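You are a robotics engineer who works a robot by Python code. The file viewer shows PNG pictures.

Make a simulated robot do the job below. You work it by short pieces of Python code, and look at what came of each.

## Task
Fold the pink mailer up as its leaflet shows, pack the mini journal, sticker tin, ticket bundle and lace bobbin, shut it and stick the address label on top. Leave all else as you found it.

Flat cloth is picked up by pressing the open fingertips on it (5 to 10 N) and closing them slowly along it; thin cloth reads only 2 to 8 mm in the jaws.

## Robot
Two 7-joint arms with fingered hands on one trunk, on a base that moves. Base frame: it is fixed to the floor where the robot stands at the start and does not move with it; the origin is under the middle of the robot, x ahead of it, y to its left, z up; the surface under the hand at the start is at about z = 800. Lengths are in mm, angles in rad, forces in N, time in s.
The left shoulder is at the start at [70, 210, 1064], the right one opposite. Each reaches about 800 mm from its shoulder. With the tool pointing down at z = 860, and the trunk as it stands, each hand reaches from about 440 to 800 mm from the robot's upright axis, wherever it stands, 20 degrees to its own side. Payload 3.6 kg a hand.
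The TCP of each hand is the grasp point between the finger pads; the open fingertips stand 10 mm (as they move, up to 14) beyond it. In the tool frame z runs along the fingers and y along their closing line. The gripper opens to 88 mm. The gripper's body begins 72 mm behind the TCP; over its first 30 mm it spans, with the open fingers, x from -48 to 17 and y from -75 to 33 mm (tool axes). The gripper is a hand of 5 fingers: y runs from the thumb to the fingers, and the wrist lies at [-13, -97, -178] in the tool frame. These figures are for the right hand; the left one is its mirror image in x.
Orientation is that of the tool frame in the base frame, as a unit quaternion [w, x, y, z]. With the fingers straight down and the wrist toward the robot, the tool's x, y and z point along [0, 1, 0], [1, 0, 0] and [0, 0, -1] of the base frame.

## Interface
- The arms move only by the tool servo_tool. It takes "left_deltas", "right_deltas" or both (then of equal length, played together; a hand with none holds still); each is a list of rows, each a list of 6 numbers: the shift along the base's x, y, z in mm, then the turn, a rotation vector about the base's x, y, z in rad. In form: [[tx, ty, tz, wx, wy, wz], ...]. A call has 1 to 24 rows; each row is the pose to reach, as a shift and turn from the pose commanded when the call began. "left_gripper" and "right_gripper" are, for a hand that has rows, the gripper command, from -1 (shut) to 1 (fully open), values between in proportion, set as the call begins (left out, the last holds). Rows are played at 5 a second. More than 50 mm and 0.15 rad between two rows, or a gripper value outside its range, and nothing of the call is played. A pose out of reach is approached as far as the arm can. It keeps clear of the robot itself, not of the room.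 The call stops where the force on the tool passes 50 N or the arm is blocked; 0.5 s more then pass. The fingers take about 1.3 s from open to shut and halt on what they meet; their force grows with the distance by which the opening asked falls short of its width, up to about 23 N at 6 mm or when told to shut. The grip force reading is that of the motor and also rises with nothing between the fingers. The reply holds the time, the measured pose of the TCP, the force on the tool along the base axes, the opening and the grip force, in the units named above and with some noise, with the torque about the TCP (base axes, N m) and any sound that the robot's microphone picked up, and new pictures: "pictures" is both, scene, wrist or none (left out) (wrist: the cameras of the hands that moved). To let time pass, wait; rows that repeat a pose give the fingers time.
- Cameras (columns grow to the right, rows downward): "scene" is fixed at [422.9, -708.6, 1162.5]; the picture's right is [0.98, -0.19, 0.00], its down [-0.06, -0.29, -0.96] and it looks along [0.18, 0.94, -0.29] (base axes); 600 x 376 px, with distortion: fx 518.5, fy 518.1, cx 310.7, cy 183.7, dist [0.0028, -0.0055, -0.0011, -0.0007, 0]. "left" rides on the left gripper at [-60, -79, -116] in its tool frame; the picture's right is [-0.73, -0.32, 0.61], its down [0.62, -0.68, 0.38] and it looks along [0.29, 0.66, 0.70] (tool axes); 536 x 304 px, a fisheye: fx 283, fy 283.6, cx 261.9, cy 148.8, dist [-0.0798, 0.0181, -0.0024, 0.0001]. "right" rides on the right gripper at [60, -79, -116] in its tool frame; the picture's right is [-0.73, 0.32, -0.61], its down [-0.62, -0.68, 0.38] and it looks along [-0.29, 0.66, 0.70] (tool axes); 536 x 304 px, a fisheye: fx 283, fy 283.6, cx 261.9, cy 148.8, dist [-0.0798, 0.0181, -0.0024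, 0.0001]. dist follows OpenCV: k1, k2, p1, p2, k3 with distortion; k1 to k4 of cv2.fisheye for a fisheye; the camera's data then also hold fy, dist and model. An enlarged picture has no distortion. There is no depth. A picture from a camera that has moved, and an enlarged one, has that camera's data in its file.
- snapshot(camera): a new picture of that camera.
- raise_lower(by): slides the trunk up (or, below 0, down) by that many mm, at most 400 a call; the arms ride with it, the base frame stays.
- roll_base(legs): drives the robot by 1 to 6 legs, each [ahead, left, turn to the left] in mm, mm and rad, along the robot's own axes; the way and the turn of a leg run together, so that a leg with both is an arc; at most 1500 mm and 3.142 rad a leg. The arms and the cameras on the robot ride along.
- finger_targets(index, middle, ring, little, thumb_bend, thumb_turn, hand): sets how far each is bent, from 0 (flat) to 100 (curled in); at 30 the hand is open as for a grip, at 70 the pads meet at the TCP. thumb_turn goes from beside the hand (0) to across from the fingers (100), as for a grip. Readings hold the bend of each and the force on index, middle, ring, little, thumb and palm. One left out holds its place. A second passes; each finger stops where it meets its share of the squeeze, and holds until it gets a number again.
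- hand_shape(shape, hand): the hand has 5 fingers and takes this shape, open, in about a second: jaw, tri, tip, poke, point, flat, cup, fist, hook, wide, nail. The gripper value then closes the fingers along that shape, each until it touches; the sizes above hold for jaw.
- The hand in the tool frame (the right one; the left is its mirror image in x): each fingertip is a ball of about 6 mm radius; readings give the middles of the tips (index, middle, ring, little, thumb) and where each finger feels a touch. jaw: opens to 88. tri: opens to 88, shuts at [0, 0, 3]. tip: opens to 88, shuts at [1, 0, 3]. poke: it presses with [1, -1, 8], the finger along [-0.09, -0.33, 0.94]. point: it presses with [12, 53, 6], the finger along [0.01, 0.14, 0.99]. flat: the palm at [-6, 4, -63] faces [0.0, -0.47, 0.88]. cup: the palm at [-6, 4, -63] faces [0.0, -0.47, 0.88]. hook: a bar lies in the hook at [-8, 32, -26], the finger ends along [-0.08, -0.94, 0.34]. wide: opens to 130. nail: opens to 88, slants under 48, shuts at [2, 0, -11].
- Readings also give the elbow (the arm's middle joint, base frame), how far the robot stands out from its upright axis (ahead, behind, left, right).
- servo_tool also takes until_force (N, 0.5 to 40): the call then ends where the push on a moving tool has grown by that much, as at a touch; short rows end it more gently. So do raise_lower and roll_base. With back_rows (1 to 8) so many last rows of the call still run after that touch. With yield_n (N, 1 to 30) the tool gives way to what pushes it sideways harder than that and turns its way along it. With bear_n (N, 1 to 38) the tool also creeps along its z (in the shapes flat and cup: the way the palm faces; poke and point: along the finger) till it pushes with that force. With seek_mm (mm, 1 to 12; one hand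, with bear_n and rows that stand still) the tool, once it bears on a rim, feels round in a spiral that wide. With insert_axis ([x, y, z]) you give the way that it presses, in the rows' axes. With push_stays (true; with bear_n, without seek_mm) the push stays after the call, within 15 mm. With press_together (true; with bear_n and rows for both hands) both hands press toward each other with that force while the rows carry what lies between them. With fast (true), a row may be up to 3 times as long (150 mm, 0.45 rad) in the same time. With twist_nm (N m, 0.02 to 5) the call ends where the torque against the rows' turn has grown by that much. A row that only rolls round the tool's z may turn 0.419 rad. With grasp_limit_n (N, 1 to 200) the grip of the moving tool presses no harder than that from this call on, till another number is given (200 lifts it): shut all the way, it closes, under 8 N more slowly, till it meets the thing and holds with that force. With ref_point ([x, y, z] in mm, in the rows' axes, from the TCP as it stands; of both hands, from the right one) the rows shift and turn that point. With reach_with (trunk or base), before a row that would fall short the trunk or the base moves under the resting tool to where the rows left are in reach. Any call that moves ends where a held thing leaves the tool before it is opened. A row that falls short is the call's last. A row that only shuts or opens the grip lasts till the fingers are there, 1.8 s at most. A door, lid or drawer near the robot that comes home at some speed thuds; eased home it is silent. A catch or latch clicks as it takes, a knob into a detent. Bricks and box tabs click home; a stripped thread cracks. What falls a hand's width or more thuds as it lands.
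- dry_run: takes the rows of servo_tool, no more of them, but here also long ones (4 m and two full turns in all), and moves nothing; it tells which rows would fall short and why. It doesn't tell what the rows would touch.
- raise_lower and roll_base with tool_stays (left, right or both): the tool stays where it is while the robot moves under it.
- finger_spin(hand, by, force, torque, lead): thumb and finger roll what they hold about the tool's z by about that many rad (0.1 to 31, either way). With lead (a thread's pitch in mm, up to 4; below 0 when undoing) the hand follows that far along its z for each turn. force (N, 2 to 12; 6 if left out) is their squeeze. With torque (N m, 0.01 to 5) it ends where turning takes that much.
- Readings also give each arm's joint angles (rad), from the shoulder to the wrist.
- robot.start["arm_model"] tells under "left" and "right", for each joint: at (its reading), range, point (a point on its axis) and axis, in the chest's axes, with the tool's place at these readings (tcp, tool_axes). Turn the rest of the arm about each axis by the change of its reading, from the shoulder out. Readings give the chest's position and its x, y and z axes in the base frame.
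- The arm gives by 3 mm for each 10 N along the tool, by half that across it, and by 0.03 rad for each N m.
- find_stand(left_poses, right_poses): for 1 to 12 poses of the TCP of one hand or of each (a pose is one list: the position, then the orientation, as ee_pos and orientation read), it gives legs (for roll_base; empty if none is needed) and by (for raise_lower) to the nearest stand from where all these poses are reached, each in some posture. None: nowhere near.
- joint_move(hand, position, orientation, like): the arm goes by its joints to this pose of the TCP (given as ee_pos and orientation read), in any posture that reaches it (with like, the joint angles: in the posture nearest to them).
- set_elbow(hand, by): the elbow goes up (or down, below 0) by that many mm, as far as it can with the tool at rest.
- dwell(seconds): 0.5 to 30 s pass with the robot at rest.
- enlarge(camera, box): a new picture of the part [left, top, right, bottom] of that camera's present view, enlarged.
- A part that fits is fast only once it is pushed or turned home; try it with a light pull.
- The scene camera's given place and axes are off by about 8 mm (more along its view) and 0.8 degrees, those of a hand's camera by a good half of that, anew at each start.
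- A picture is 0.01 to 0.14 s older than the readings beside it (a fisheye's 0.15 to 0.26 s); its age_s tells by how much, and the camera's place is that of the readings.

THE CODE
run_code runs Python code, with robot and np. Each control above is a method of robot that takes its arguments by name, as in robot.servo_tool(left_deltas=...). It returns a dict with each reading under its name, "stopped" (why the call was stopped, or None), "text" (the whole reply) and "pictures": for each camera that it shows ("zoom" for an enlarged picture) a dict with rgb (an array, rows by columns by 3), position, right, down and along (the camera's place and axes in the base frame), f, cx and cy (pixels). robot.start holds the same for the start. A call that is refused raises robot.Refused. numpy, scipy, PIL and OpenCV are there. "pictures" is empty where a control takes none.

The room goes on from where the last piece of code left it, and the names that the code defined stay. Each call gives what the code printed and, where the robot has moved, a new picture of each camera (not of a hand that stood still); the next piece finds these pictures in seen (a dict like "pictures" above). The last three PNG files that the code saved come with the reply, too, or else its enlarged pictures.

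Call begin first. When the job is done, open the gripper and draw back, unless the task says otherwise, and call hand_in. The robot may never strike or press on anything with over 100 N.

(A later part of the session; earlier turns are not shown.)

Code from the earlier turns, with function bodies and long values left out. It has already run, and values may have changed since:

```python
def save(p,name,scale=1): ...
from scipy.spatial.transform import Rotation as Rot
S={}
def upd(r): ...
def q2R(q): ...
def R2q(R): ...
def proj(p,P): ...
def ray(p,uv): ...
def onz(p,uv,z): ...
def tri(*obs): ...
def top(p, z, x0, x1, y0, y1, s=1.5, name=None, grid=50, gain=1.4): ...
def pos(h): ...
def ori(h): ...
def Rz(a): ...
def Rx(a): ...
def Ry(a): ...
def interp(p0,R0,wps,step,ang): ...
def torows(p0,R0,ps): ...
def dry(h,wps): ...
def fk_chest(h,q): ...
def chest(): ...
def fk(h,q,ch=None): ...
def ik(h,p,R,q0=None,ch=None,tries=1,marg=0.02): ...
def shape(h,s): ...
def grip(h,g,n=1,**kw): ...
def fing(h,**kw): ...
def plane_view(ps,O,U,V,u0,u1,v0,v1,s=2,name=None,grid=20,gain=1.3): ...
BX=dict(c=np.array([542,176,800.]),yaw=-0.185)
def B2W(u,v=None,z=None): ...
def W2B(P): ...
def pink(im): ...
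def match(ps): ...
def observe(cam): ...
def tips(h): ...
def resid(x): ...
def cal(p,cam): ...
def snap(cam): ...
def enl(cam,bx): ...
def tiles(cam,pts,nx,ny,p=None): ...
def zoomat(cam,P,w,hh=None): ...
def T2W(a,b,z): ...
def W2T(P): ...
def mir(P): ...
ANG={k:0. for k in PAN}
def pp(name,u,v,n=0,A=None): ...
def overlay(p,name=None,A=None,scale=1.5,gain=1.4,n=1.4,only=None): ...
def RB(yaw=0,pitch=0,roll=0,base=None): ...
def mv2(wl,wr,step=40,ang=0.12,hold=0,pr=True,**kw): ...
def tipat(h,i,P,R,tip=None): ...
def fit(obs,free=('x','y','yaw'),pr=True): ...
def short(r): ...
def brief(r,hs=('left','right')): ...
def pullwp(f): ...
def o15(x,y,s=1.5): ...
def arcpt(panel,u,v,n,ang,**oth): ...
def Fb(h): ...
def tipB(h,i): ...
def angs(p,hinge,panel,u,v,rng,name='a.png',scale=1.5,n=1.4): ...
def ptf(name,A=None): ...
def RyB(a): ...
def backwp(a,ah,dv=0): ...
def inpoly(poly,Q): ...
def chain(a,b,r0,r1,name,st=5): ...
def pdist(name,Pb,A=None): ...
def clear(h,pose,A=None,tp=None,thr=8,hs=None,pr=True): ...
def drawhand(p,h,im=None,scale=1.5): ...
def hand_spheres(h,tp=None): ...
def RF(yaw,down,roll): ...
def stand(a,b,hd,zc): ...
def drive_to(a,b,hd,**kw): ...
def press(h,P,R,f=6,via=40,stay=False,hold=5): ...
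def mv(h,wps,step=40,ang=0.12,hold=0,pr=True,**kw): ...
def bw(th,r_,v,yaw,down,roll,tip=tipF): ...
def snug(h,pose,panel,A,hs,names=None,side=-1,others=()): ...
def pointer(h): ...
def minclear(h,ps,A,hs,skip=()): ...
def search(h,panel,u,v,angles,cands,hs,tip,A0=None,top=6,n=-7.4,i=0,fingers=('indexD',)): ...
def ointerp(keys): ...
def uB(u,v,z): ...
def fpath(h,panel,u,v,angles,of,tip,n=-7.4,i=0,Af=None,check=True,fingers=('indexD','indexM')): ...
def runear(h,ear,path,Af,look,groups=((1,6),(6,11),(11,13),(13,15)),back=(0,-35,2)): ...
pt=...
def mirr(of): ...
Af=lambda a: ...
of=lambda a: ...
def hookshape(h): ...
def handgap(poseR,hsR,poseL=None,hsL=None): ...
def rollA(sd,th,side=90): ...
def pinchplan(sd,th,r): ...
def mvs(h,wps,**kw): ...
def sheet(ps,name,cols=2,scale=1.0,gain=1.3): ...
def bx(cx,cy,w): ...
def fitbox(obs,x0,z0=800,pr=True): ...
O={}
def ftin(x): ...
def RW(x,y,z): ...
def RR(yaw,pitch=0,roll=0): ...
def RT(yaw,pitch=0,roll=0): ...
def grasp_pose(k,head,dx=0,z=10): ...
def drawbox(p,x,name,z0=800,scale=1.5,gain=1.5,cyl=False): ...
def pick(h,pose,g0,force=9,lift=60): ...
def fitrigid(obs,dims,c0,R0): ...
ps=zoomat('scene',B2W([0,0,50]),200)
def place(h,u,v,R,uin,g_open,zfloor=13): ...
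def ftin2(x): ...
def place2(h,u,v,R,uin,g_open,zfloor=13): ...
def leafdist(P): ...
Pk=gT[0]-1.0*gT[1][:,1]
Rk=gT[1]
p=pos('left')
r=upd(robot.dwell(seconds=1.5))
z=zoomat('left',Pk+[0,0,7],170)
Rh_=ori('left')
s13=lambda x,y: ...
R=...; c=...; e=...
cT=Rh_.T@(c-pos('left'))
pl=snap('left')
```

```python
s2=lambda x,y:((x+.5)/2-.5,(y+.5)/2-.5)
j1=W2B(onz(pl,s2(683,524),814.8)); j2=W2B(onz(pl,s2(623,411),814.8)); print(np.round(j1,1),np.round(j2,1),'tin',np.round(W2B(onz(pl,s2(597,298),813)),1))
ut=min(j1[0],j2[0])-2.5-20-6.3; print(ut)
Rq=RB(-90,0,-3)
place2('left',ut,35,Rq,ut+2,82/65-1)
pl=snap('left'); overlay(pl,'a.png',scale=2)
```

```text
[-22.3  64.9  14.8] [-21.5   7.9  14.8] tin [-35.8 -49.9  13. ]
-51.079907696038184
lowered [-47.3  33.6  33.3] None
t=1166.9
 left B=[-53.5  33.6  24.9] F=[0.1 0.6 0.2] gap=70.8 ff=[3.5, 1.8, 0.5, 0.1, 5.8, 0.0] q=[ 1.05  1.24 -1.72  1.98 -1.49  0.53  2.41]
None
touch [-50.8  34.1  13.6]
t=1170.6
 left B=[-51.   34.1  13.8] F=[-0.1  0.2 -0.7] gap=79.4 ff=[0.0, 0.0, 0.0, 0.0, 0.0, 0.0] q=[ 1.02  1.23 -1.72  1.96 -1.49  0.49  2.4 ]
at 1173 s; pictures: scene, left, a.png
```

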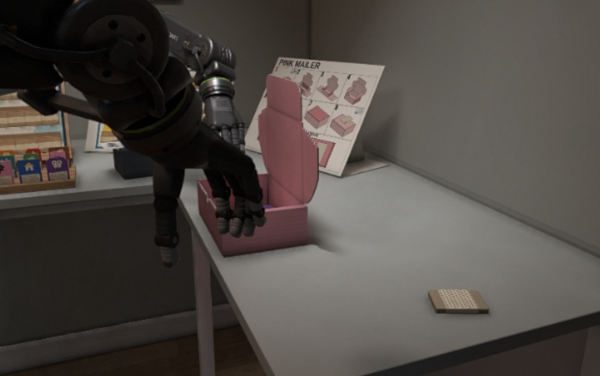

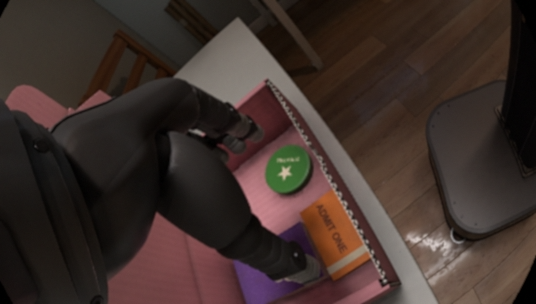

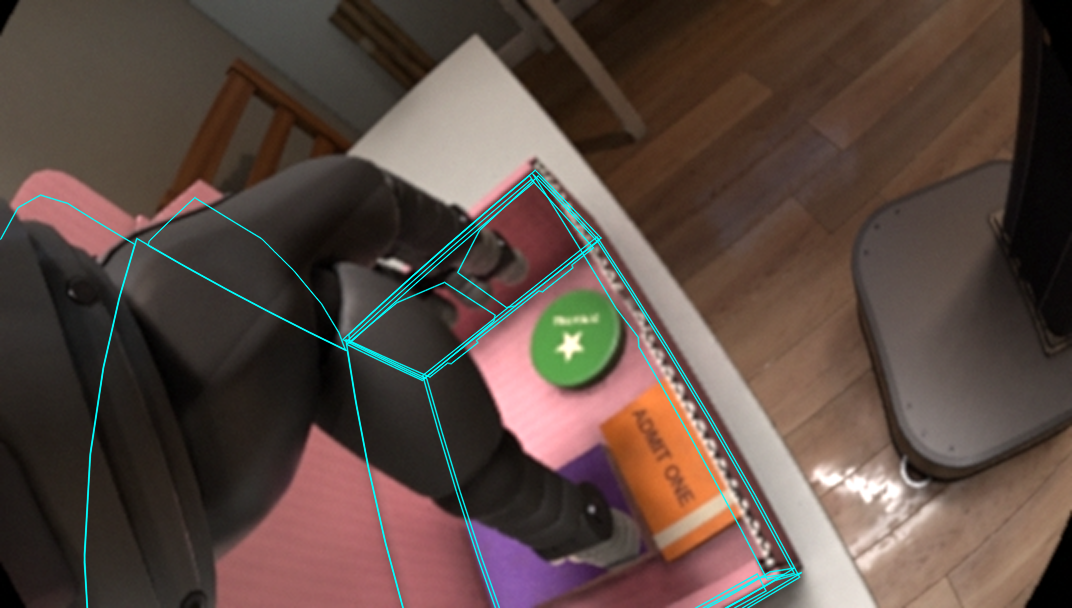

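```python
mv('left',[(B2W([ut+1,34,40]),Rq)],step=15,pr=False)
mv('left',[(B2W([ut+1,34,14.5]),Rq)],step=6,until_force=2.5)
brief(grip('left',-1,5,grasp_limit_n=5),('left',)); print(S['left_touch'])
mv('left',[(pos('left')+uB(8,0,0),None)],step=2,until_force=2.5,hold=1)
p=pos('left'); mv('left',(p,None),g=82/65-1,hold=3,pr=False)
mv('left',[(p+[0,0,25],None)],step=10,pr=False); mv('left',[(B2W([-35,35,125]),None)],step=20,pr=False)
pl=snap('left'); overlay(pl,'a.png',scale=2)
```

```text
t=1176.8
 left B=[-49.7  33.   13. ] F=[-0.3 -0.3 -0.5] gap=79.4 ff=[0.0, 0.0, 0.1, 0.0, 0.1, 0.0] q=[ 1.03  1.23 -1.73  1.96 -1.51  0.5   2.42]
t=1178.3
 left B=[-49.8  33.   13.2] F=[-1.1  0.6  1.7] gap=75.9 ff=[0.1, 3.3, 1.2, 0.0, 3.8, 0.0] q=[ 1.03  1.23 -1.73  1.96 -1.51  0.5   2.42]
[None, [9.9, 37.0, 5.2], [22.6, 35.3, -0.1], None, [-0.9, -38.9, 2.3]]
t=1179.6
 left B=[-41.9  33.6  14.2] F=[-1.1  0.1 -0.2] gap=75.8 ff=[0.1, 2.3, 1.3, 0.0, 3.6, 0.1] q=[ 1.03  1.22 -1.72  1.94 -1.48  0.51  2.39]
at 1184 s; pictures: scene, left, a.png
```

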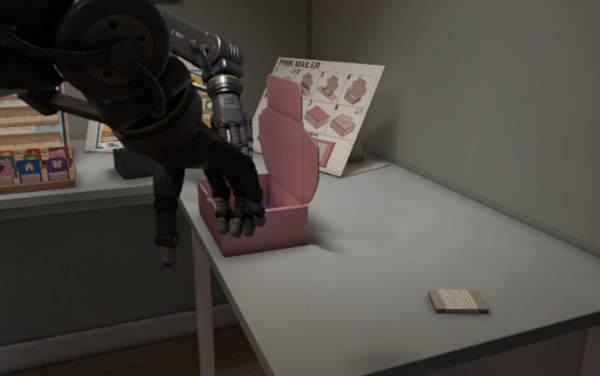

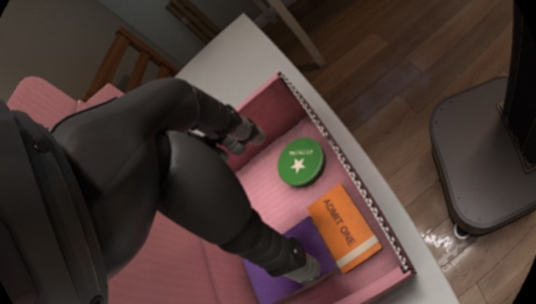

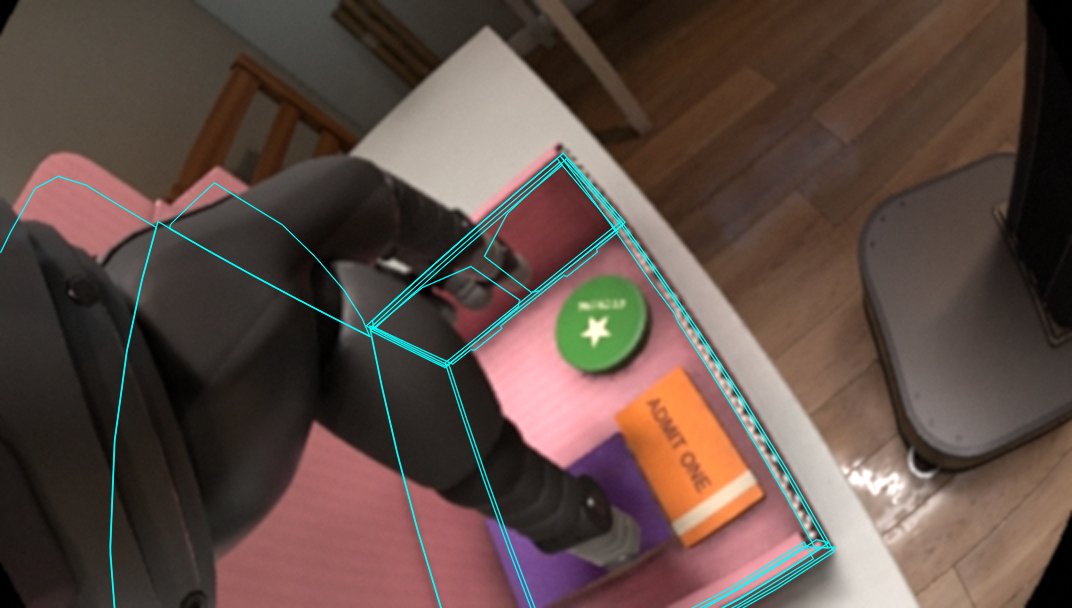

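```python
mv('left',[(B2W([-60,120,170]),RB(-88)),(RW(260,340,1020),RR(-70))],pr=False)
mv('right',(RW(420,-230,960),RR(65)),pr=False)
drive_to(-270,60,0)
gB=grasp_pose('bob',90,19)
mv('right',(gB[0]+[0,0,85],gB[1]),g=0.6)
drawbox(snap('right'),O['bob'],'a.png',scale=2,z0=801)
```

```text
robot [-274.   62.] 0.2 chest z 1224.3 None
t=1189.9
 right B=[ 170.9 -363.1   92. ] F=[ 0.2  0.4 -0.1] gap=67.4 ff=[0.1, 0.1, 0.0, 0.0, 0.1, 0.1] q=[ 1.01  0.99 -1.25  1.46  1.81 -0.95 -0.95]
at 1190 s; pictures: scene, right, left, a.png
```

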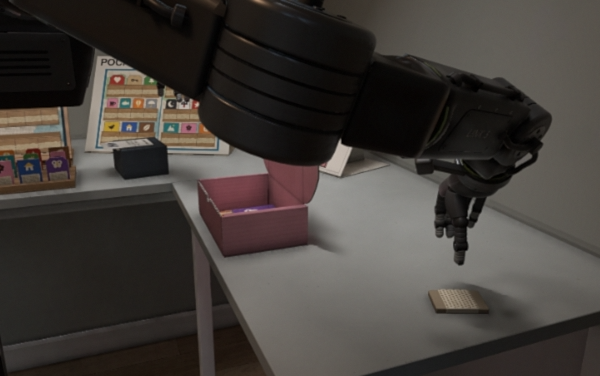

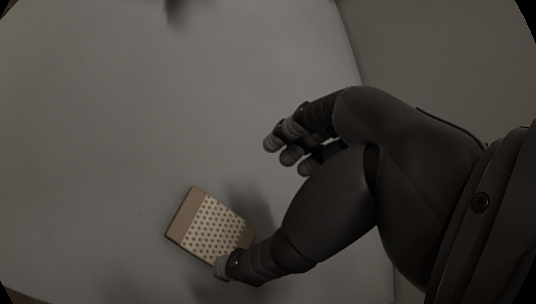

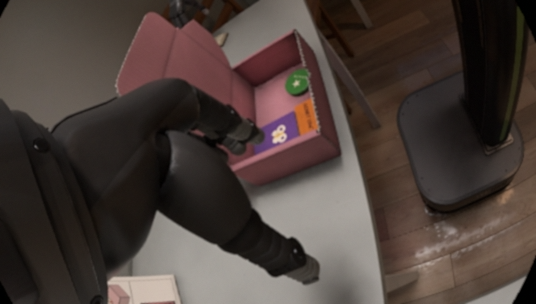

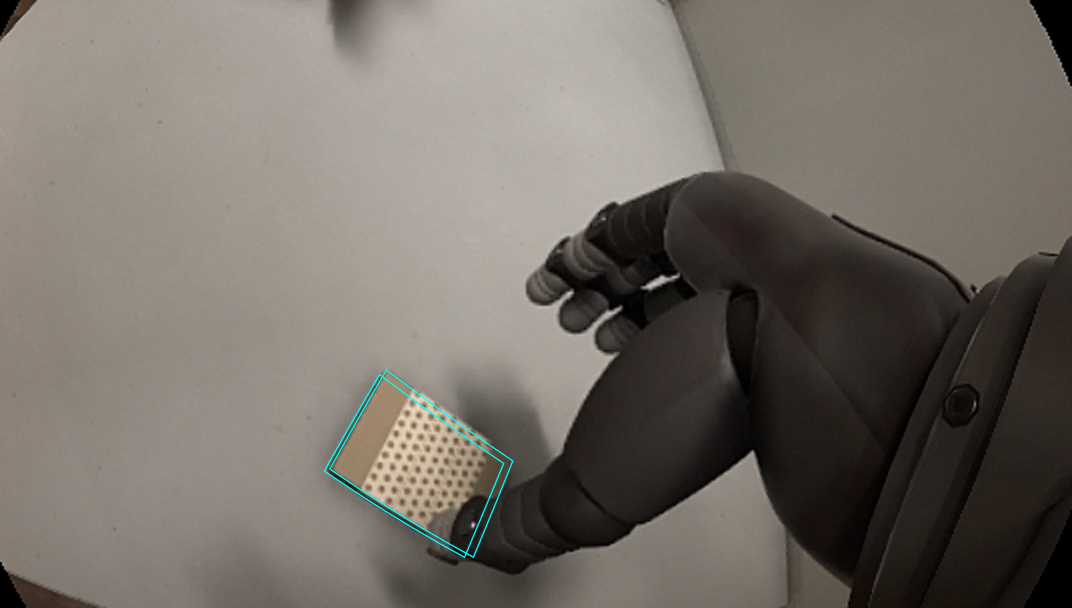

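```python
gB=grasp_pose('bob',90,20); Pk,Rk=gB
mv('right',[(Pk+[0,0,18],Rk)],step=15,until_force=3); assert not S['stopped']
mv('right',(Pk+[0,0,-6],Rk),step=3,until_force=2.5,pr=False); p=pos('right'); print('touch z',round(p[2]-800,1),np.round(Rk.T@(p-Pk),1))
mv('right',(np.r_[Pk[:2],p[2]+0.0],Rk),pr=False)
r=grip('right',-1,8,grasp_limit_n=6); brief(r,('right',)); print(S['right_fingertips'],S['right_touch'])
p=pos('right'); mv('right',(p+[0,0,10],None),step=3); r=upd(robot.dwell(seconds=2)); brief(r,('right',)); print(S['right_touch'])
save(zoomat('right',Pk+[0,0,7],170),'a.png',1.3); zb=zoomat('scene',pos('right')-Rk[:,0]*18,90); save(zb,'b.png',1.5)
```

```text
t=1193.0
 right B=[ 171.7 -359.4   28.8] F=[ 0.4 -0.4  0.1] gap=67.4 ff=[0.0, 0.0, 0.1, 0.0, 0.0, 0.0] q=[ 0.93  0.91 -1.28  1.33  1.83 -0.86 -1.07]
touch z 9.6 [-1.   3.6  0.4]
t=1198.5
 right B=[ 169.9 -359.7   10.5] F=[0.1 0.9 1.2] gap=46.4 ff=[4.3, 1.9, 1.0, 0.0, 5.6, 0.1] q=[ 0.89  0.88 -1.26  1.28  1.84 -0.84 -1.12]
[[4.9, 29.1, 4.4], [-9.0, 30.0, 3.0], [-23.0, 29.7, -0.5], [-35.8, 27.3, -9.8], [0.1, -29.9, 1.9]] [[6.6, 26.7, 6.3], [-9.3, 26.6, 4.8], [-23.1, 26.3, -0.2], None, [0.3, -24.1, 1.6]]
t=1199.7
 right B=[ 168.5 -360.    17.9] F=[-0.4  0.6  0. ] gap=46.1 ff=[3.3, 1.6, 0.9, 0.1, 5.8, 0.0] q=[ 0.9   0.9  -1.26  1.32  1.83 -0.85 -1.09]
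t=1201.7
 right B=[ 168.6 -359.7   18. ] F=[ 0.9 -0.5  0. ] gap=46.1 ff=[3.3, 1.6, 0.9, 0.0, 5.8, 0.0] q=[ 0.9   0.9  -1.26  1.32  1.83 -0.85 -1.09]
[[5.0, 25.3, 3.8], [-9.0, 26.1, 2.2], [-23.9, 26.3, 0.0], None, [0.1, -24.8, 2.8]]
at 1202 s; pictures: scene, right, a.png, b.png
```

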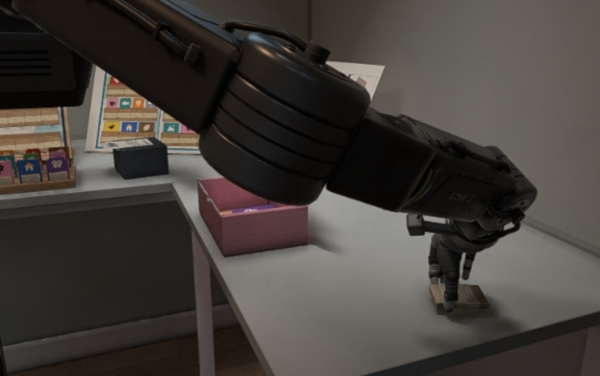

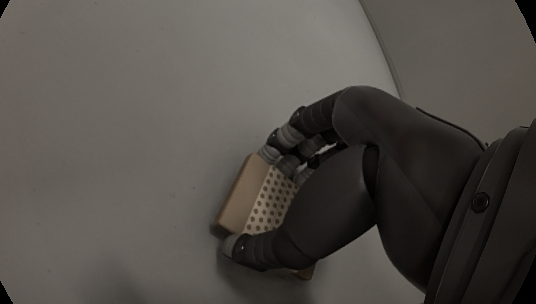

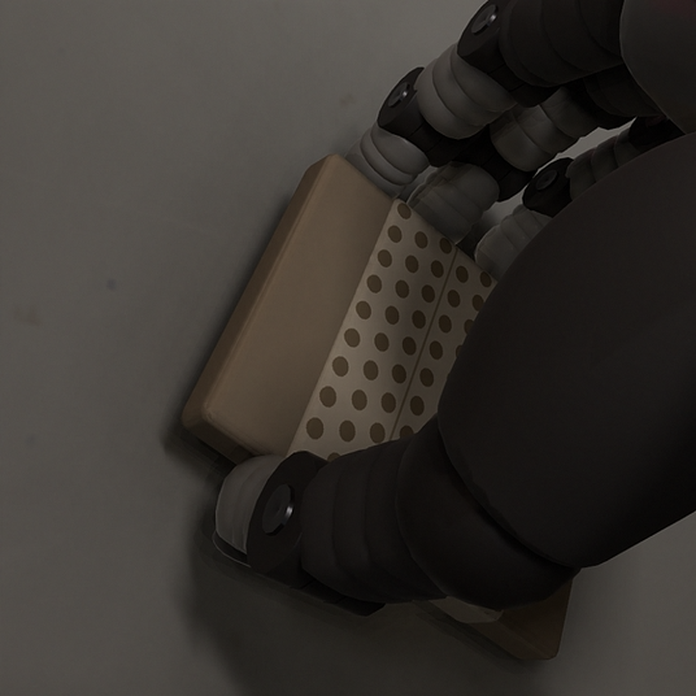

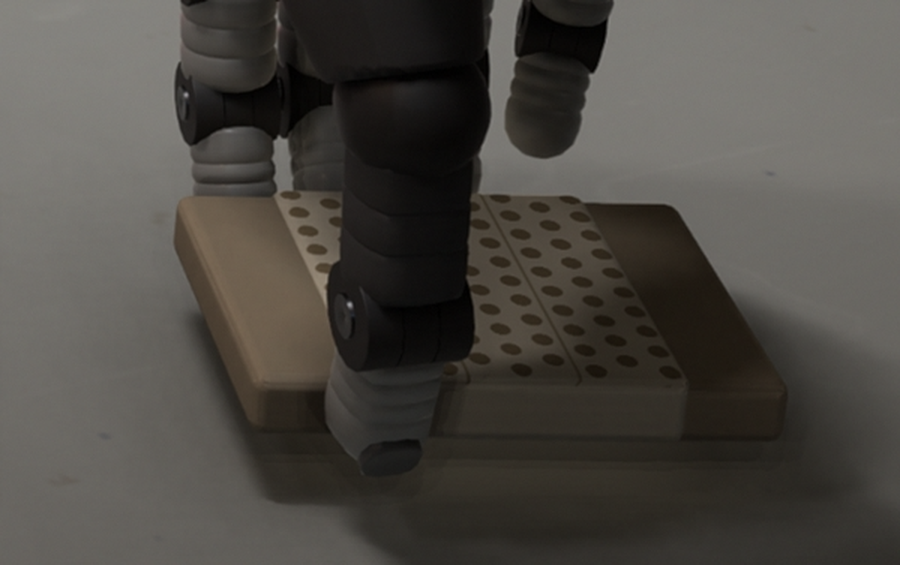

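```python
c,R,e=fitrigid([(zb,s,o15(*px)) for s,px in[((-1,-1,1),(255,383)),((-1,-1,-1),(253,429)),((1,-1,1),(788,387)),((1,-1,-1),(784,440)),((1,1,1),(675,204)),((-1,1,1),(178,197)),((-1,1,-1),(174,245))]],O['bob'][3:],pos('right')+ori('right')@[-20,0,4],Rz(O['bob'][2]))
cB=ori('right').T@(c-pos('right')); print(np.round(cB,1),np.round(np.degrees(Rot.from_matrix(Rz(O['bob'][2]).T@R).as_rotvec()),1),e)
mv('right',[(pos('right')+[0,0,20],None),(RW(440,-215,860),RR(85))],step=14,ang=0.07)
drive_to(-350,118,0); print(S['right_touch'])
mv('right',[(B2W([-10,-200,105]),RB(90)),(B2W([-8,-50,105]),RB(90))],step=14); print(S['right_touch'])
pr_=snap('right'); overlay(pr_,'a.png',scale=2)
```

```text
[-21.   -0.4   4.3] [ 0.7  0.1 -0.3] 0.3781473964360771
t=1204.1
 right B=[  76.8 -320.6   63.5] F=[-0.3  0.2 -0.2] gap=46.1 ff=[3.3, 1.6, 1.0, 0.0, 5.8, 0.1] q=[ 0.91  1.09 -1.31  1.77  1.77 -0.9  -1.05]
robot [-344.  116.] 0.1 chest z 1223.3 None
[[4.7, 24.7, 4.7], [-9.3, 26.0, 3.3], [-23.1, 25.5, 0.9], None, [-0.8, -25.1, 1.5]]
t=1210.2
 right B=[ -6.3 -51.3 103.9] F=[ 0.8  0.1 -0.4] gap=46.6 ff=[2.7, 1.7, 1.2, 0.0, 5.8, 0.0] q=[ 1.06  0.61 -1.39  1.84  1.41 -0.97 -0.46]
[[4.7, 24.8, 4.0], [-9.0, 25.2, 2.8], [-24.3, 24.8, -0.2], None, [-0.6, -26.6, 2.6]]
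at 1210 s; pictures: scene, right, left, a.png
```

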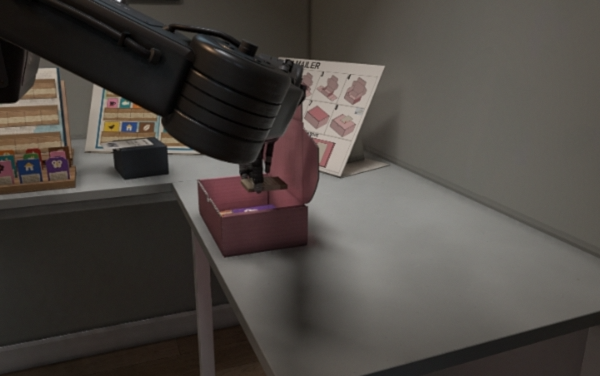

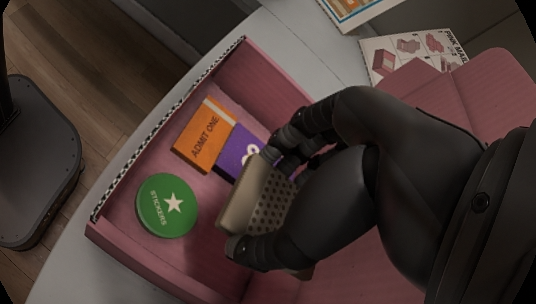

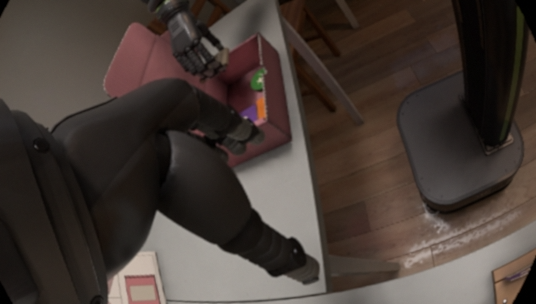

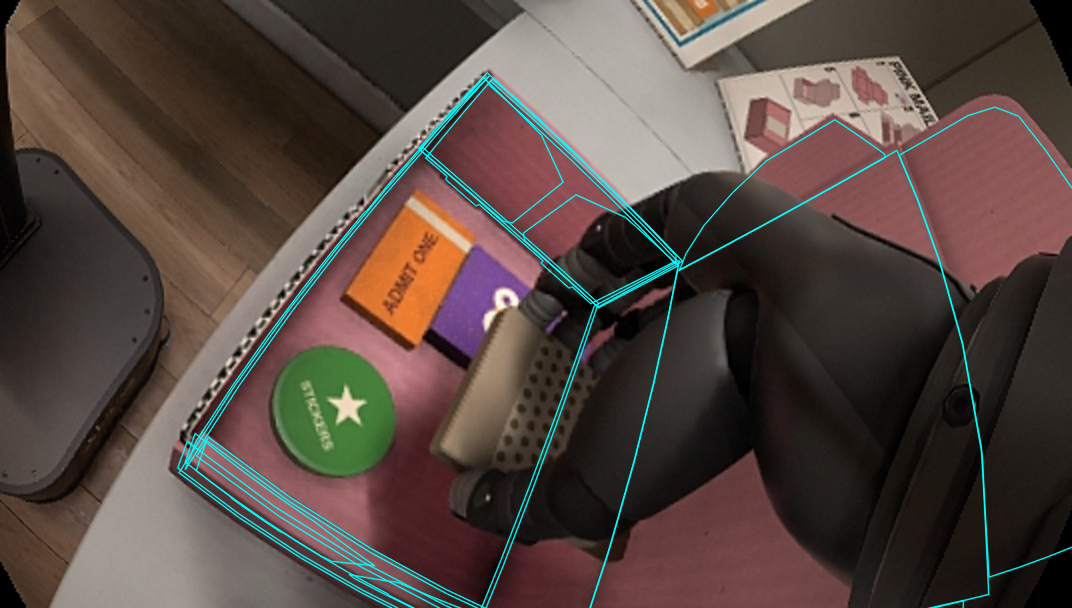

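```python
tc=W2B(onz(pr_,s2(337,410),813.5)); print(np.round(tc,1))
ub=min(tc[0]+26.7+3+34.8-21,11.5); print(ub)
place2('right',ub,-48,RB(90),-2,59/44-1)
mv('right',[(B2W([-40,-60,150]),RB(90))],pr=False)
pr_=snap('right'); overlay(pr_,'a.png',scale=2)
```

```text
[-32.1 -49.9  13.5]
11.431083246221803
lowered [ -3.3 -46.4  31.6] None
t=1215.0
 right B=[ 12.3 -48.9  26. ] F=[-0.5  0.2  0. ] gap=47.2 ff=[3.5, 1.5, 1.1, 0.0, 5.7, 0.1] q=[ 0.96  0.52 -1.44  1.6   1.43 -0.86 -0.66]
None
touch [ 10.9 -46.9  13.1]
t=1218.6
 right B=[ 10.9 -48.5  14.6] F=[ 0.2 -0.7  0.3] gap=60.7 ff=[0.1, 0.0, 0.0, 0.1, 0.0, 0.0] q=[ 0.94  0.51 -1.44  1.57  1.42 -0.84 -0.68]
at 1222 s; pictures: scene, right, a.png
```

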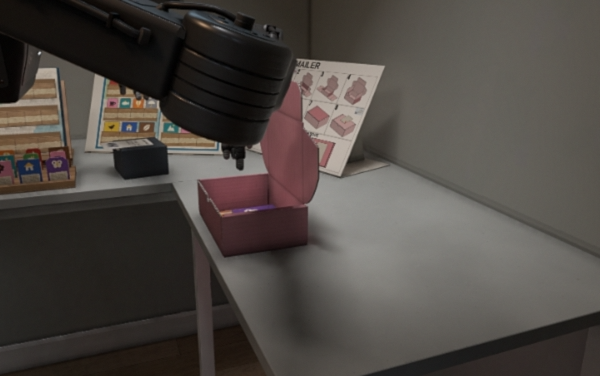

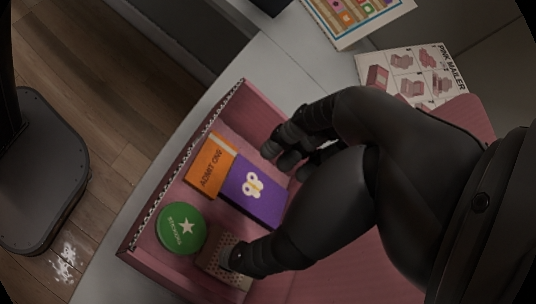

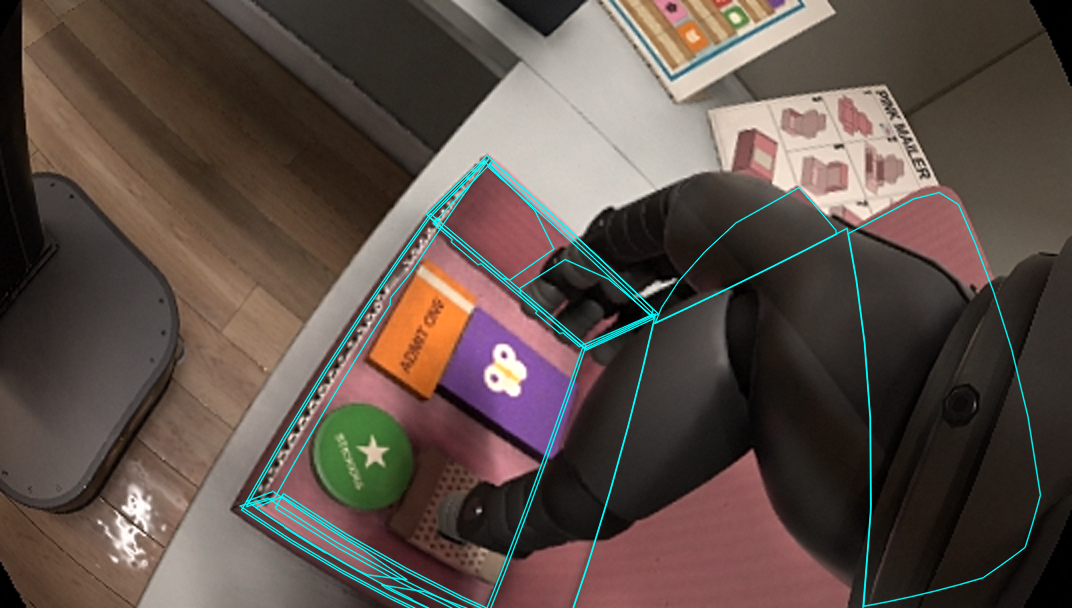

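```python
mv('right',[(B2W([-120,-120,200]),RB(80)),(RW(330,-300,1130),RR(60,20))],pr=False)
ps=zoomat('scene',B2W([0,-60,40]),170); pt=zoomat('scene',B2W([71,0,190]),200); overlay(ps,'a.png'); overlay(pt,'b.png'); save(ps,'c.png',1.5)
```

```text
t=1223.9
 right B=[-114.9 -143.   216.5] F=[-0.1  0.1  0.1] gap=60.7 ff=[0.1, 0.0, 0.0, 0.2, 0.1, 0.0] q=[ 1.11  1.12 -1.23  2.51  1.41 -1.   -0.04]
  right hand out of reach, approached as far as the arm can: row 4 (row 4: joint 4 at its end (1 is at the shoulder); short by 10.0 mm and 0.017 rad)
Traceback (most recent call last):
  File "code159", line 1, in <module>
    mv('right',[(B2W([-120,-120,200]),RB(80)),(RW(330,-300,1130),RR(60,20))],pr=False)
    ~~^^^^^^^^^^^^^^^^^^^^^^^^^^^^^^^^^^^^^^^^^^^^^^^^^^^^^^^^^^^^^^^^^^^^^^^^^^^^^^^^
  File "code68", line 13, in mv
    if short(r): raise RuntimeError('short')
                 ^^^^^^^^^^^^^^^^^^^^^^^^^^^
RuntimeError: short
at 1224 s; pictures: scene, right
```

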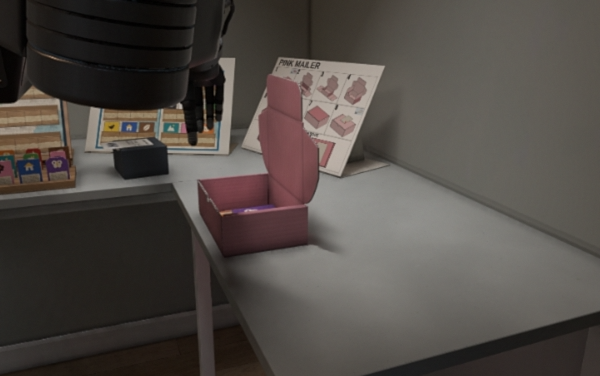

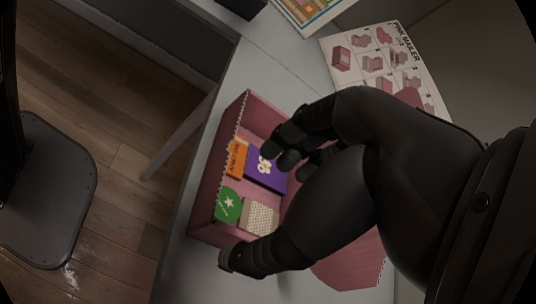

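```python
ps=zoomat('scene',B2W([0,-60,40]),170); pt=zoomat('scene',B2W([71,0,190]),220); overlay(ps,'a.png'); save(pt,'b.png',1.5); save(ps,'c.png',1.5)
```

```text
at 1224 s; pictures: a.png, b.png, c.png
```

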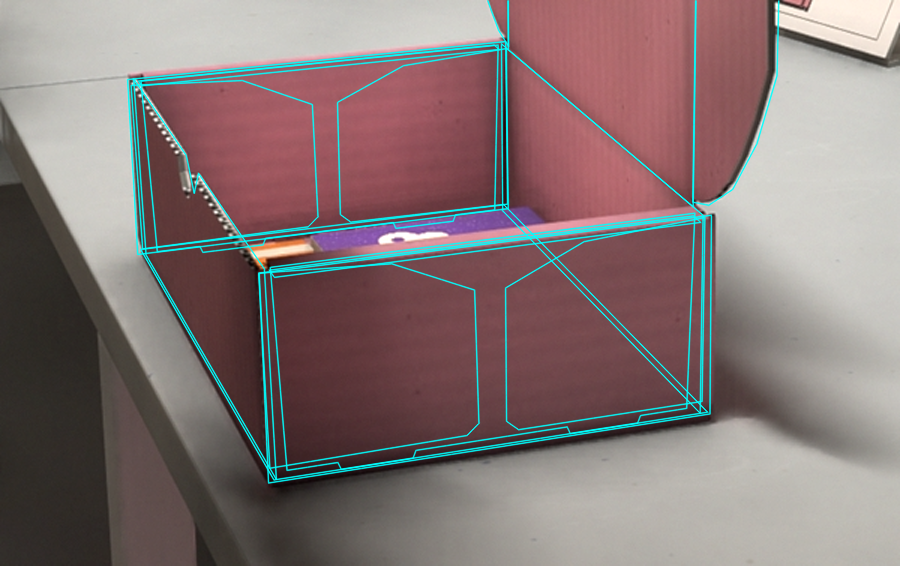

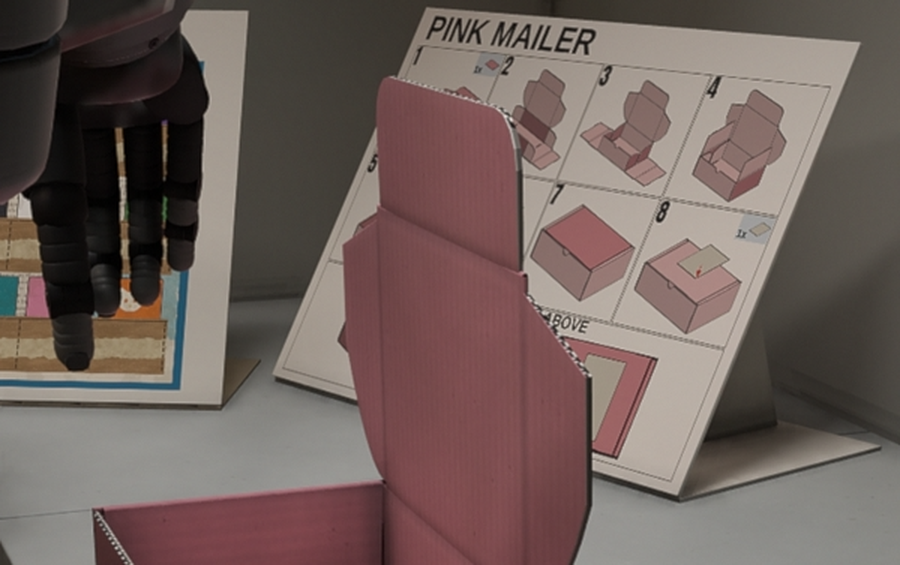

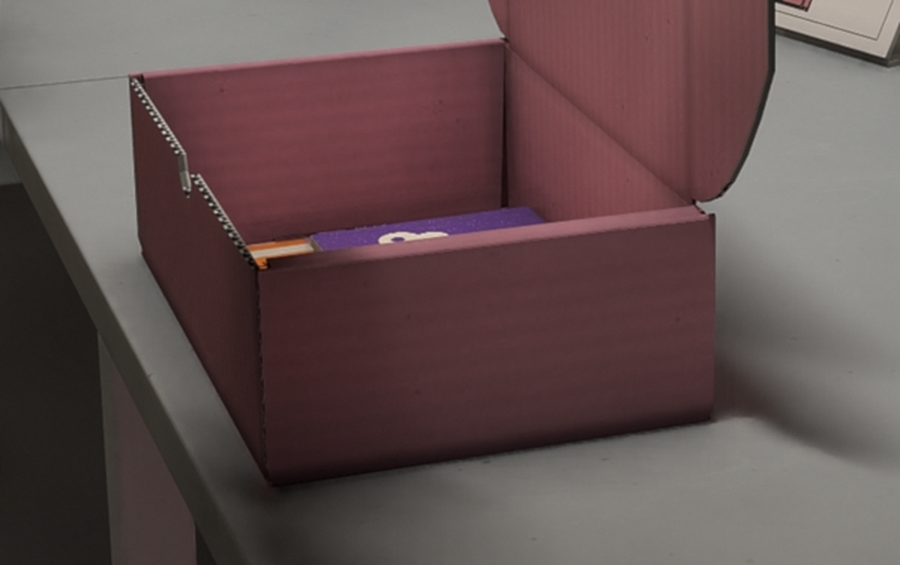

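```python
obs=[(pt,'lid',278,-96.8,0,o15(525,273)),(pt,'wingR',251,-157,0,o15(589,377)),(pt,'wingL',251,157,0,o15(343,245)),(pt,'tuck',335,87,0,o15(382,81)),(pt,'tuck',320,-92.3,0,o15(519,150)),(pt,'wingL',271,100,0,o15(376,213)),
 (ps,'sideR',-72.7,-177,-1.4,o15(260,272)),(ps,'sideR',72.7,-177,-1.4,o15(715,215)),(ps,'sideR',72.7,-108.5,-1.4,o15(712,417)),(ps,'sideL',-72.7,177,-1.4,o15(130,76))]
fit(obs,free=('x','y','yaw','lid','tuck','wingL','wingR'))
def RH(yaw,down=0,roll=0,h='left'):
    "horizontal jaw: tool z heads 'yaw' (deg from box u), index finger on top"
    z=np.array([1,0,0.]); x=np.array([0,0,1.]) if h=='right' else np.array([0,0,-1.]); M=np.c_[x,np.cross(z,x),z]
    return Rz(BX['yaw']+np.radians(yaw))@Ry(np.radians(down))@Rx(np.radians(roll))@M
print(np.round(Rz(BX['yaw']).T@RH(-90),2))
shape('left','tri'); grip('left',0.8,3); hsL=hand_spheres('left'); tpL=np.array(S['left_fingertips']); print(tpL)
def wingpath(h,angs_,hs,tip,l=52,s=46,down=15,yawf=lambda a:0,chk=True):
    sd='L' if h=='left' else 'R'; sg=1 if h=='left' else -1; out=[]
    for a in angs_:
        A=dict(ANG); A['wing'+sd]=a
        ps=tipat(h,0,B2W(pp('wing'+sd,139.5+l,sg*(96.5+s),-7.4,A)),RH(-sg*(90+yawf(a)),down,0,h),tip); out.append(ps)
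        if chk: print(a,np.round(W2B(ps[0])),list(clear(h,ps,A,hs=hs,thr=8,pr=False).items())[:5])
    return out
wa=[-12,0,15,30,45,60,75,90,100,110,118,124]
yf=lambda a:np.interp(a,[-12,0,60,124],[0,0,-15,-25])
pw=wingpath('left',wa,hsL,tpL[0],yawf=yf)
for st in[(-344,116,0,1223),(-400,116,0,1200),(-420,80,0,1170)]:
    for q0 in(S['left_joint angles'],[1.0,0.5,-1.3,1.1,1.5,-0.7,-0.3],[0.3,0.5,-0.3,1.6,0.5,-0.3,-0.3]):
        res=[ik('left',*pw[k],q0=q0,ch=stand(*st)) for k in(0,6,-1)]
        print(st,[(r[0],r[1].tolist()) for r in (res[0],res[2])],np.round(W2T(fk('left',res[0][1],stand(*st))[2][3])))
```

```text
box T [ 91.  173.2   0. ] yaw-TY 0.2 deg {'lid': np.float64(1.7), 'tuck': np.float64(-0.7), 'wingL': np.float64(0.9), 'wingR': np.float64(-1.7)} res [1.8 0.6 0.6 3.4 7.7 3.9 1.  1.3 2.3 1.5]
[[ 0.  1. -0.]
 [ 0.  0. -1.]
 [-1.  0.  0.]]
[[ -7.2  46.1   3.1]
 [  7.2  44.5   2.3]
 [ 21.   -6.3 -46.5]
 [ 30.2  -6.4 -51.6]
 [ -0.4 -46.5   2.4]]
-12 [ 41. 145. 116.] [('wingL/indexM', -2.9), ('wingL/indexD', -2.9), ('wingL/middleD', -2.7)]
0 [ 32. 147. 116.] [('wingL/middleD', -1.7), ('wingL/indexD', -0.4), ('wingL/indexM', -0.0)]
15 [ 20. 145. 115.] [('wingL/middleD', -0.7), ('wingL/indexD', -0.0), ('wingL/indexM', 2.7)]
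30 [  8. 139. 115.] [('wingL/indexD', -0.0), ('wingL/middleD', 0.2), ('wingL/indexM', 5.3)]
45 [ -3. 130. 115.] [('wingL/indexD', 0.0), ('wingL/middleD', 1.2), ('wingL/indexM', 7.9)]
60 [-11. 119. 115.] [('wingL/indexD', -0.0), ('wingL/middleD', 2.0)]
75 [-17. 106. 115.] [('wingL/indexD', -0.0), ('wingL/middleD', 2.9)]
90 [-20.  93. 114.] [('wingL/indexD', -0.0), ('wingL/middleD', 3.7)]
100 [-21.  84. 114.] [('wingL/indexD', 0.0), ('wingL/middleD', 4.2)]
110 [-19.  74. 114.] [('wingL/indexD', 0.0), ('wingL/middleD', 4.5)]
118 [-17.  67. 114.] [('wingL/indexD', -0.0), ('wingL/middleD', 4.7)]
124 [-15.  62. 115.] [('wingL/indexD', 0.0), ('wingL/middleD', 4.9)]
(-344, 116, 0, 1223) [(np.float64(0.0), [0.57, 1.17, -1.21, 1.66, 0.23, 0.46, 2.17]), (np.float64(0.0), [-0.31, 0.72, -0.41, 2.15, -0.38, -0.25, 2.28])] [-190.  597.  308.]
(-344, 116, 0, 1223) [(np.float64(0.0), [-0.0, 0.8, -0.25, 1.66, 2.16, -0.66, -0.09]), (np.float64(0.0), [0.03, 1.01, -0.89, 2.15, 2.17, 0.51, -0.02])] [-248.  541.  205.]
(-344, 116, 0, 1223) [(np.float64(0.0), [-0.02, 0.75, -0.19, 1.66, 2.08, -0.71, -0.04]), (np.float64(0.0), [-0.4, 0.51, -0.23, 2.15, 0.45, -0.26, 1.32])] [-252.  531.  195.]
(-400, 116, 0, 1200) [(np.float64(0.0), [0.79, 1.08, -1.31, 1.51, 0.11, 0.48, 2.38]), (np.float64(0.0), [-0.08, 0.74, -0.48, 2.08, -0.11, -0.32, 2.13])] [-207.  583.  287.]
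(-400, 116, 0, 1200) [(np.float64(0.0), [0.24, 0.78, -0.36, 1.51, 2.13, -0.7, -0.01]), (np.float64(0.0), [0.32, 1.01, -1.03, 2.08, 2.39, 0.5, -0.08])] [-252.  534.  188.]
(-400, 116, 0, 1200) [(np.float64(0.0), [0.2, 0.7, -0.25, 1.51, 2.0, -0.78, 0.05]), (np.float64(0.0), [-0.18, 0.53, -0.27, 2.08, 0.44, -0.36, 1.42])] [-257.  518.  172.]
(-420, 80, 0, 1170) [(np.float64(0.0), [0.84, 1.11, -1.27, 1.43, -0.04, 0.58, 2.57]), (np.float64(0.0), [-0.0, 0.89, -0.46, 2.08, 0.01, -0.3, 2.19])] [-227.  552.  270.]
(-420, 80, 0, 1170) [(np.float64(0.0), [0.33, 0.82, -0.34, 1.43, 2.16, -0.8, 0.02]), (np.float64(0.0), [0.44, 1.14, -1.06, 2.08, 2.44, 0.44, 0.01])] [-256.  507.  175.]
(-420, 80, 0, 1170) [(np.float64(0.0), [0.29, 0.74, -0.22, 1.43, 2.03, -0.87, 0.08]), (np.float64(0.0), [-0.13, 0.62, -0.2, 2.08, 0.64, -0.4, 1.36])] [-259.  492.  158.]
at 1226 s; pictures: scene, left
```

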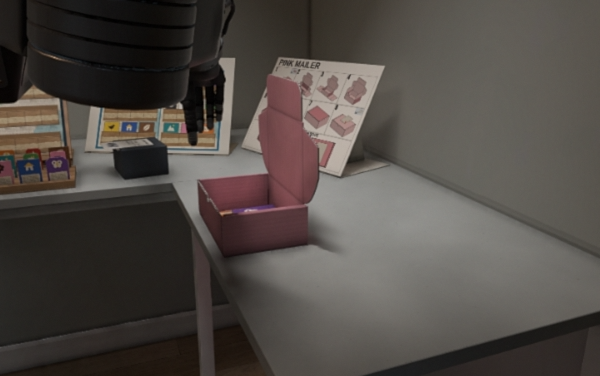

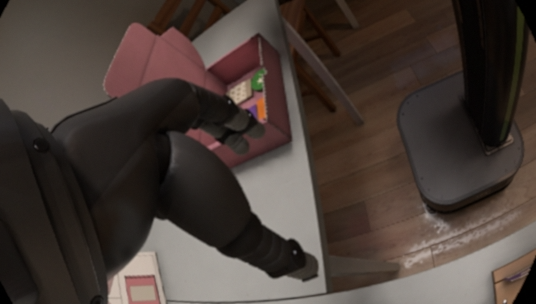

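```python
BX['c']=T2W(90.5,168,0); ANG.update(lid=1.7,tuck=0,wingL=0,wingR=-2)
print([np.round(W2B(onz(pr_,s2(*px),811))) for px in[(370,358),(428,396),(424,262)]])
mv('right',(B2W([-70,-60,150]),RB(88)),pr=False)
drive_to(-345,65,0)
mv('right',[(B2W([-30,-50,110]),RB(90,1))],pr=False)
mv('right',[(B2W([-30,-50,30]),RB(90,1))],step=12,until_force=3)
mv('right',(B2W([-30,-50,2]),RB(90,1)),step=3,until_force=2); print([np.round(tipB('right',i),1) for i in (0,1,2,4)])
overlay(snap('right'),'a.png',scale=2)
```

```text
[array([-56.,  -5.,  11.]), array([-19.,  -2.,  11.]), array([-59.,  67.,  11.])]
robot [-348.   65.] -0.1 chest z 1221.5 None
t=1233.6
 right B=[-29.9 -50.8  29.9] F=[ 0.2  0.1 -0.2] gap=60.7 ff=[0.1, 0.0, 0.0, 0.0, 0.1, 0.0] q=[ 0.94  0.45 -1.47  1.7   1.25 -0.84 -0.43]
t=1235.9
 right B=[-30.3 -50.9  12.9] F=[-0.   0.4  1.3] gap=59.9 ff=[0.0, 0.1, 0.1, 0.0, 0.4, 0.0] q=[ 0.92  0.44 -1.48  1.66  1.24 -0.82 -0.46]
  stopped in row 9 (right hand): the force on the tool changed by as much as was asked; the commanded pose now lies on the row's line, as far along as the tool got
[array([-35.2, -15.7,   9.6]), array([-21.4, -15.7,  10.4]), array([ -7.1, -15. ,  13.6]), array([-30. , -86.8,   9.2])]
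at 1236 s; pictures: scene, right, left, a.png
```

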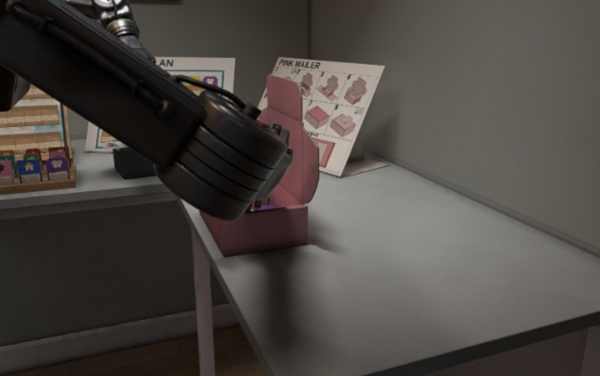

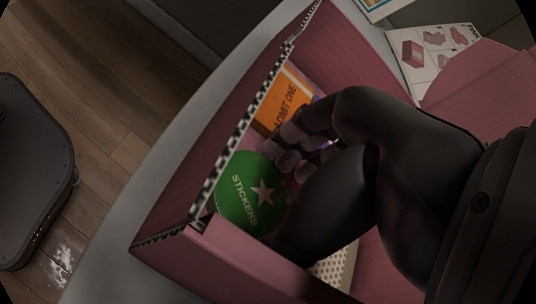

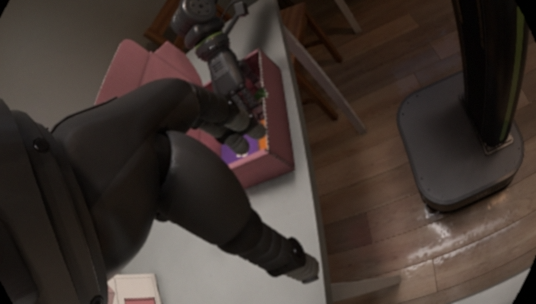

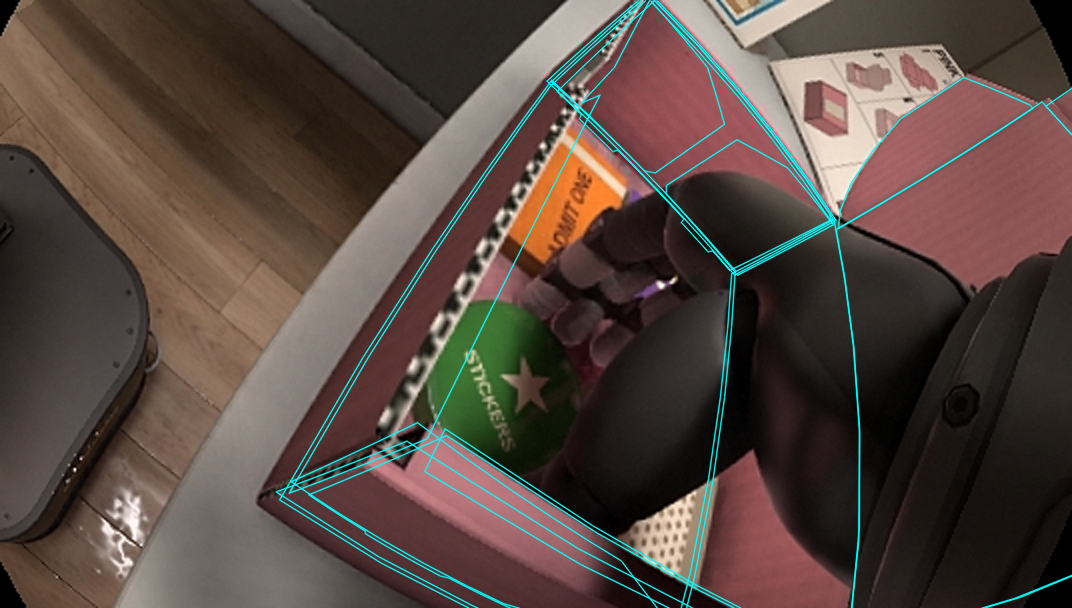

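```python
BX['c']=T2W(89.3,168,0)
mv('right',(pos('right'),None),hold=6,bear_n=20,push_stays=True)
wa=[0,15,30,45,60,75,90,100,110,118,124]
pw=wingpath('left',wa,hsL,tpL[0],yawf=yf,chk=False)
pre=(pw[0][0]+uB(10,50,0),pw[0][1]); pre2=(pw[0][0]+uB(10,0,0),pw[0][1])
mid=(B2W([0,230,190]),RH(-85,50))
seq=interp(pos('left'),ori('left'),[mid,pre,pre2]+pw,60,0.3)
r=robot.dry_run(left_deltas=torows(pos('left'),ori('left'),seq)); print(len(seq),r['text'])
print(np.round(W2B(pos('left'))),np.round(W2T(S['left_elbow'])))
```

```text
t=1238.0
 right B=[-29.7 -48.7  11.9] F=[-0.3 -1.1 20.2] gap=58.7 ff=[0.4, 8.1, 0.0, 0.0, 11.3, 0.0] q=[ 0.92  0.43 -1.48  1.65  1.24 -0.82 -0.47]
20 every row is in reach
left fingertips at the last pose, as now bent (base frame): [[496.0, 263.0, 921.0], [493.0, 265.0, 906.0], [422.0, 277.0, 906.0], [417.0, 283.0, 898.0], [419.0, 211.0, 914.0]]
[-172.  237.  220.] [-388.  563.  444.]
at 1238 s; pictures: scene
```

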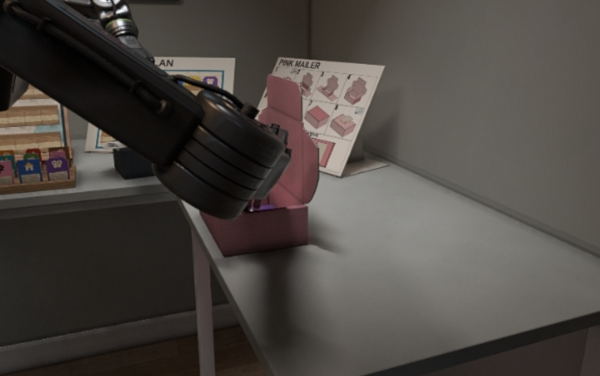

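```python
mv('left',[mid]); print(np.round(W2T(S['left_elbow'])))
pre=(pw[0][0]+uB(10,38,12),pw[0][1])
mv('left',[pre],step=20,until_force=4); print(np.round(W2T(S['left_elbow'])))
mv('left',[pre2],step=12,until_force=2); print(np.round(W2T(S['left_elbow'])))
overlay(snap('left'),'a.png',scale=2)
```

```text
t=1241.3
 left B=[1.000e-01 2.298e+02 1.903e+02] F=[0.5 1.  1. ] gap=78.2 ff=[0.1, 0.1, 0.0, 0.0, 0.0, 0.1] q=[ 0.14  1.76 -0.65  2.03 -0.68  0.22  3.03]
[-257.  582.  469.]
t=1246.0
 left B=[ 42.  186.8 128.5] F=[-0.4  0.4 -0.4] gap=78.2 ff=[0.0, 0.0, 0.1, 0.1, 0.1, 0.0] q=[ 0.27  1.2  -0.77  1.51 -0.12  0.69  2.48]
[-223.  555.  302.]
t=1248.2
 left B=[ 41.9 146.3 113.6] F=[ 1.2 -0.2  0.7] gap=78.2 ff=[0.0, 0.0, 0.1, 0.1, 0.0, 0.0] q=[ 0.27  1.14 -0.8   1.57 -0.14  0.59  2.46]
[-219.  548.  285.]
at 1248 s; pictures: scene, right, left, a.png
```

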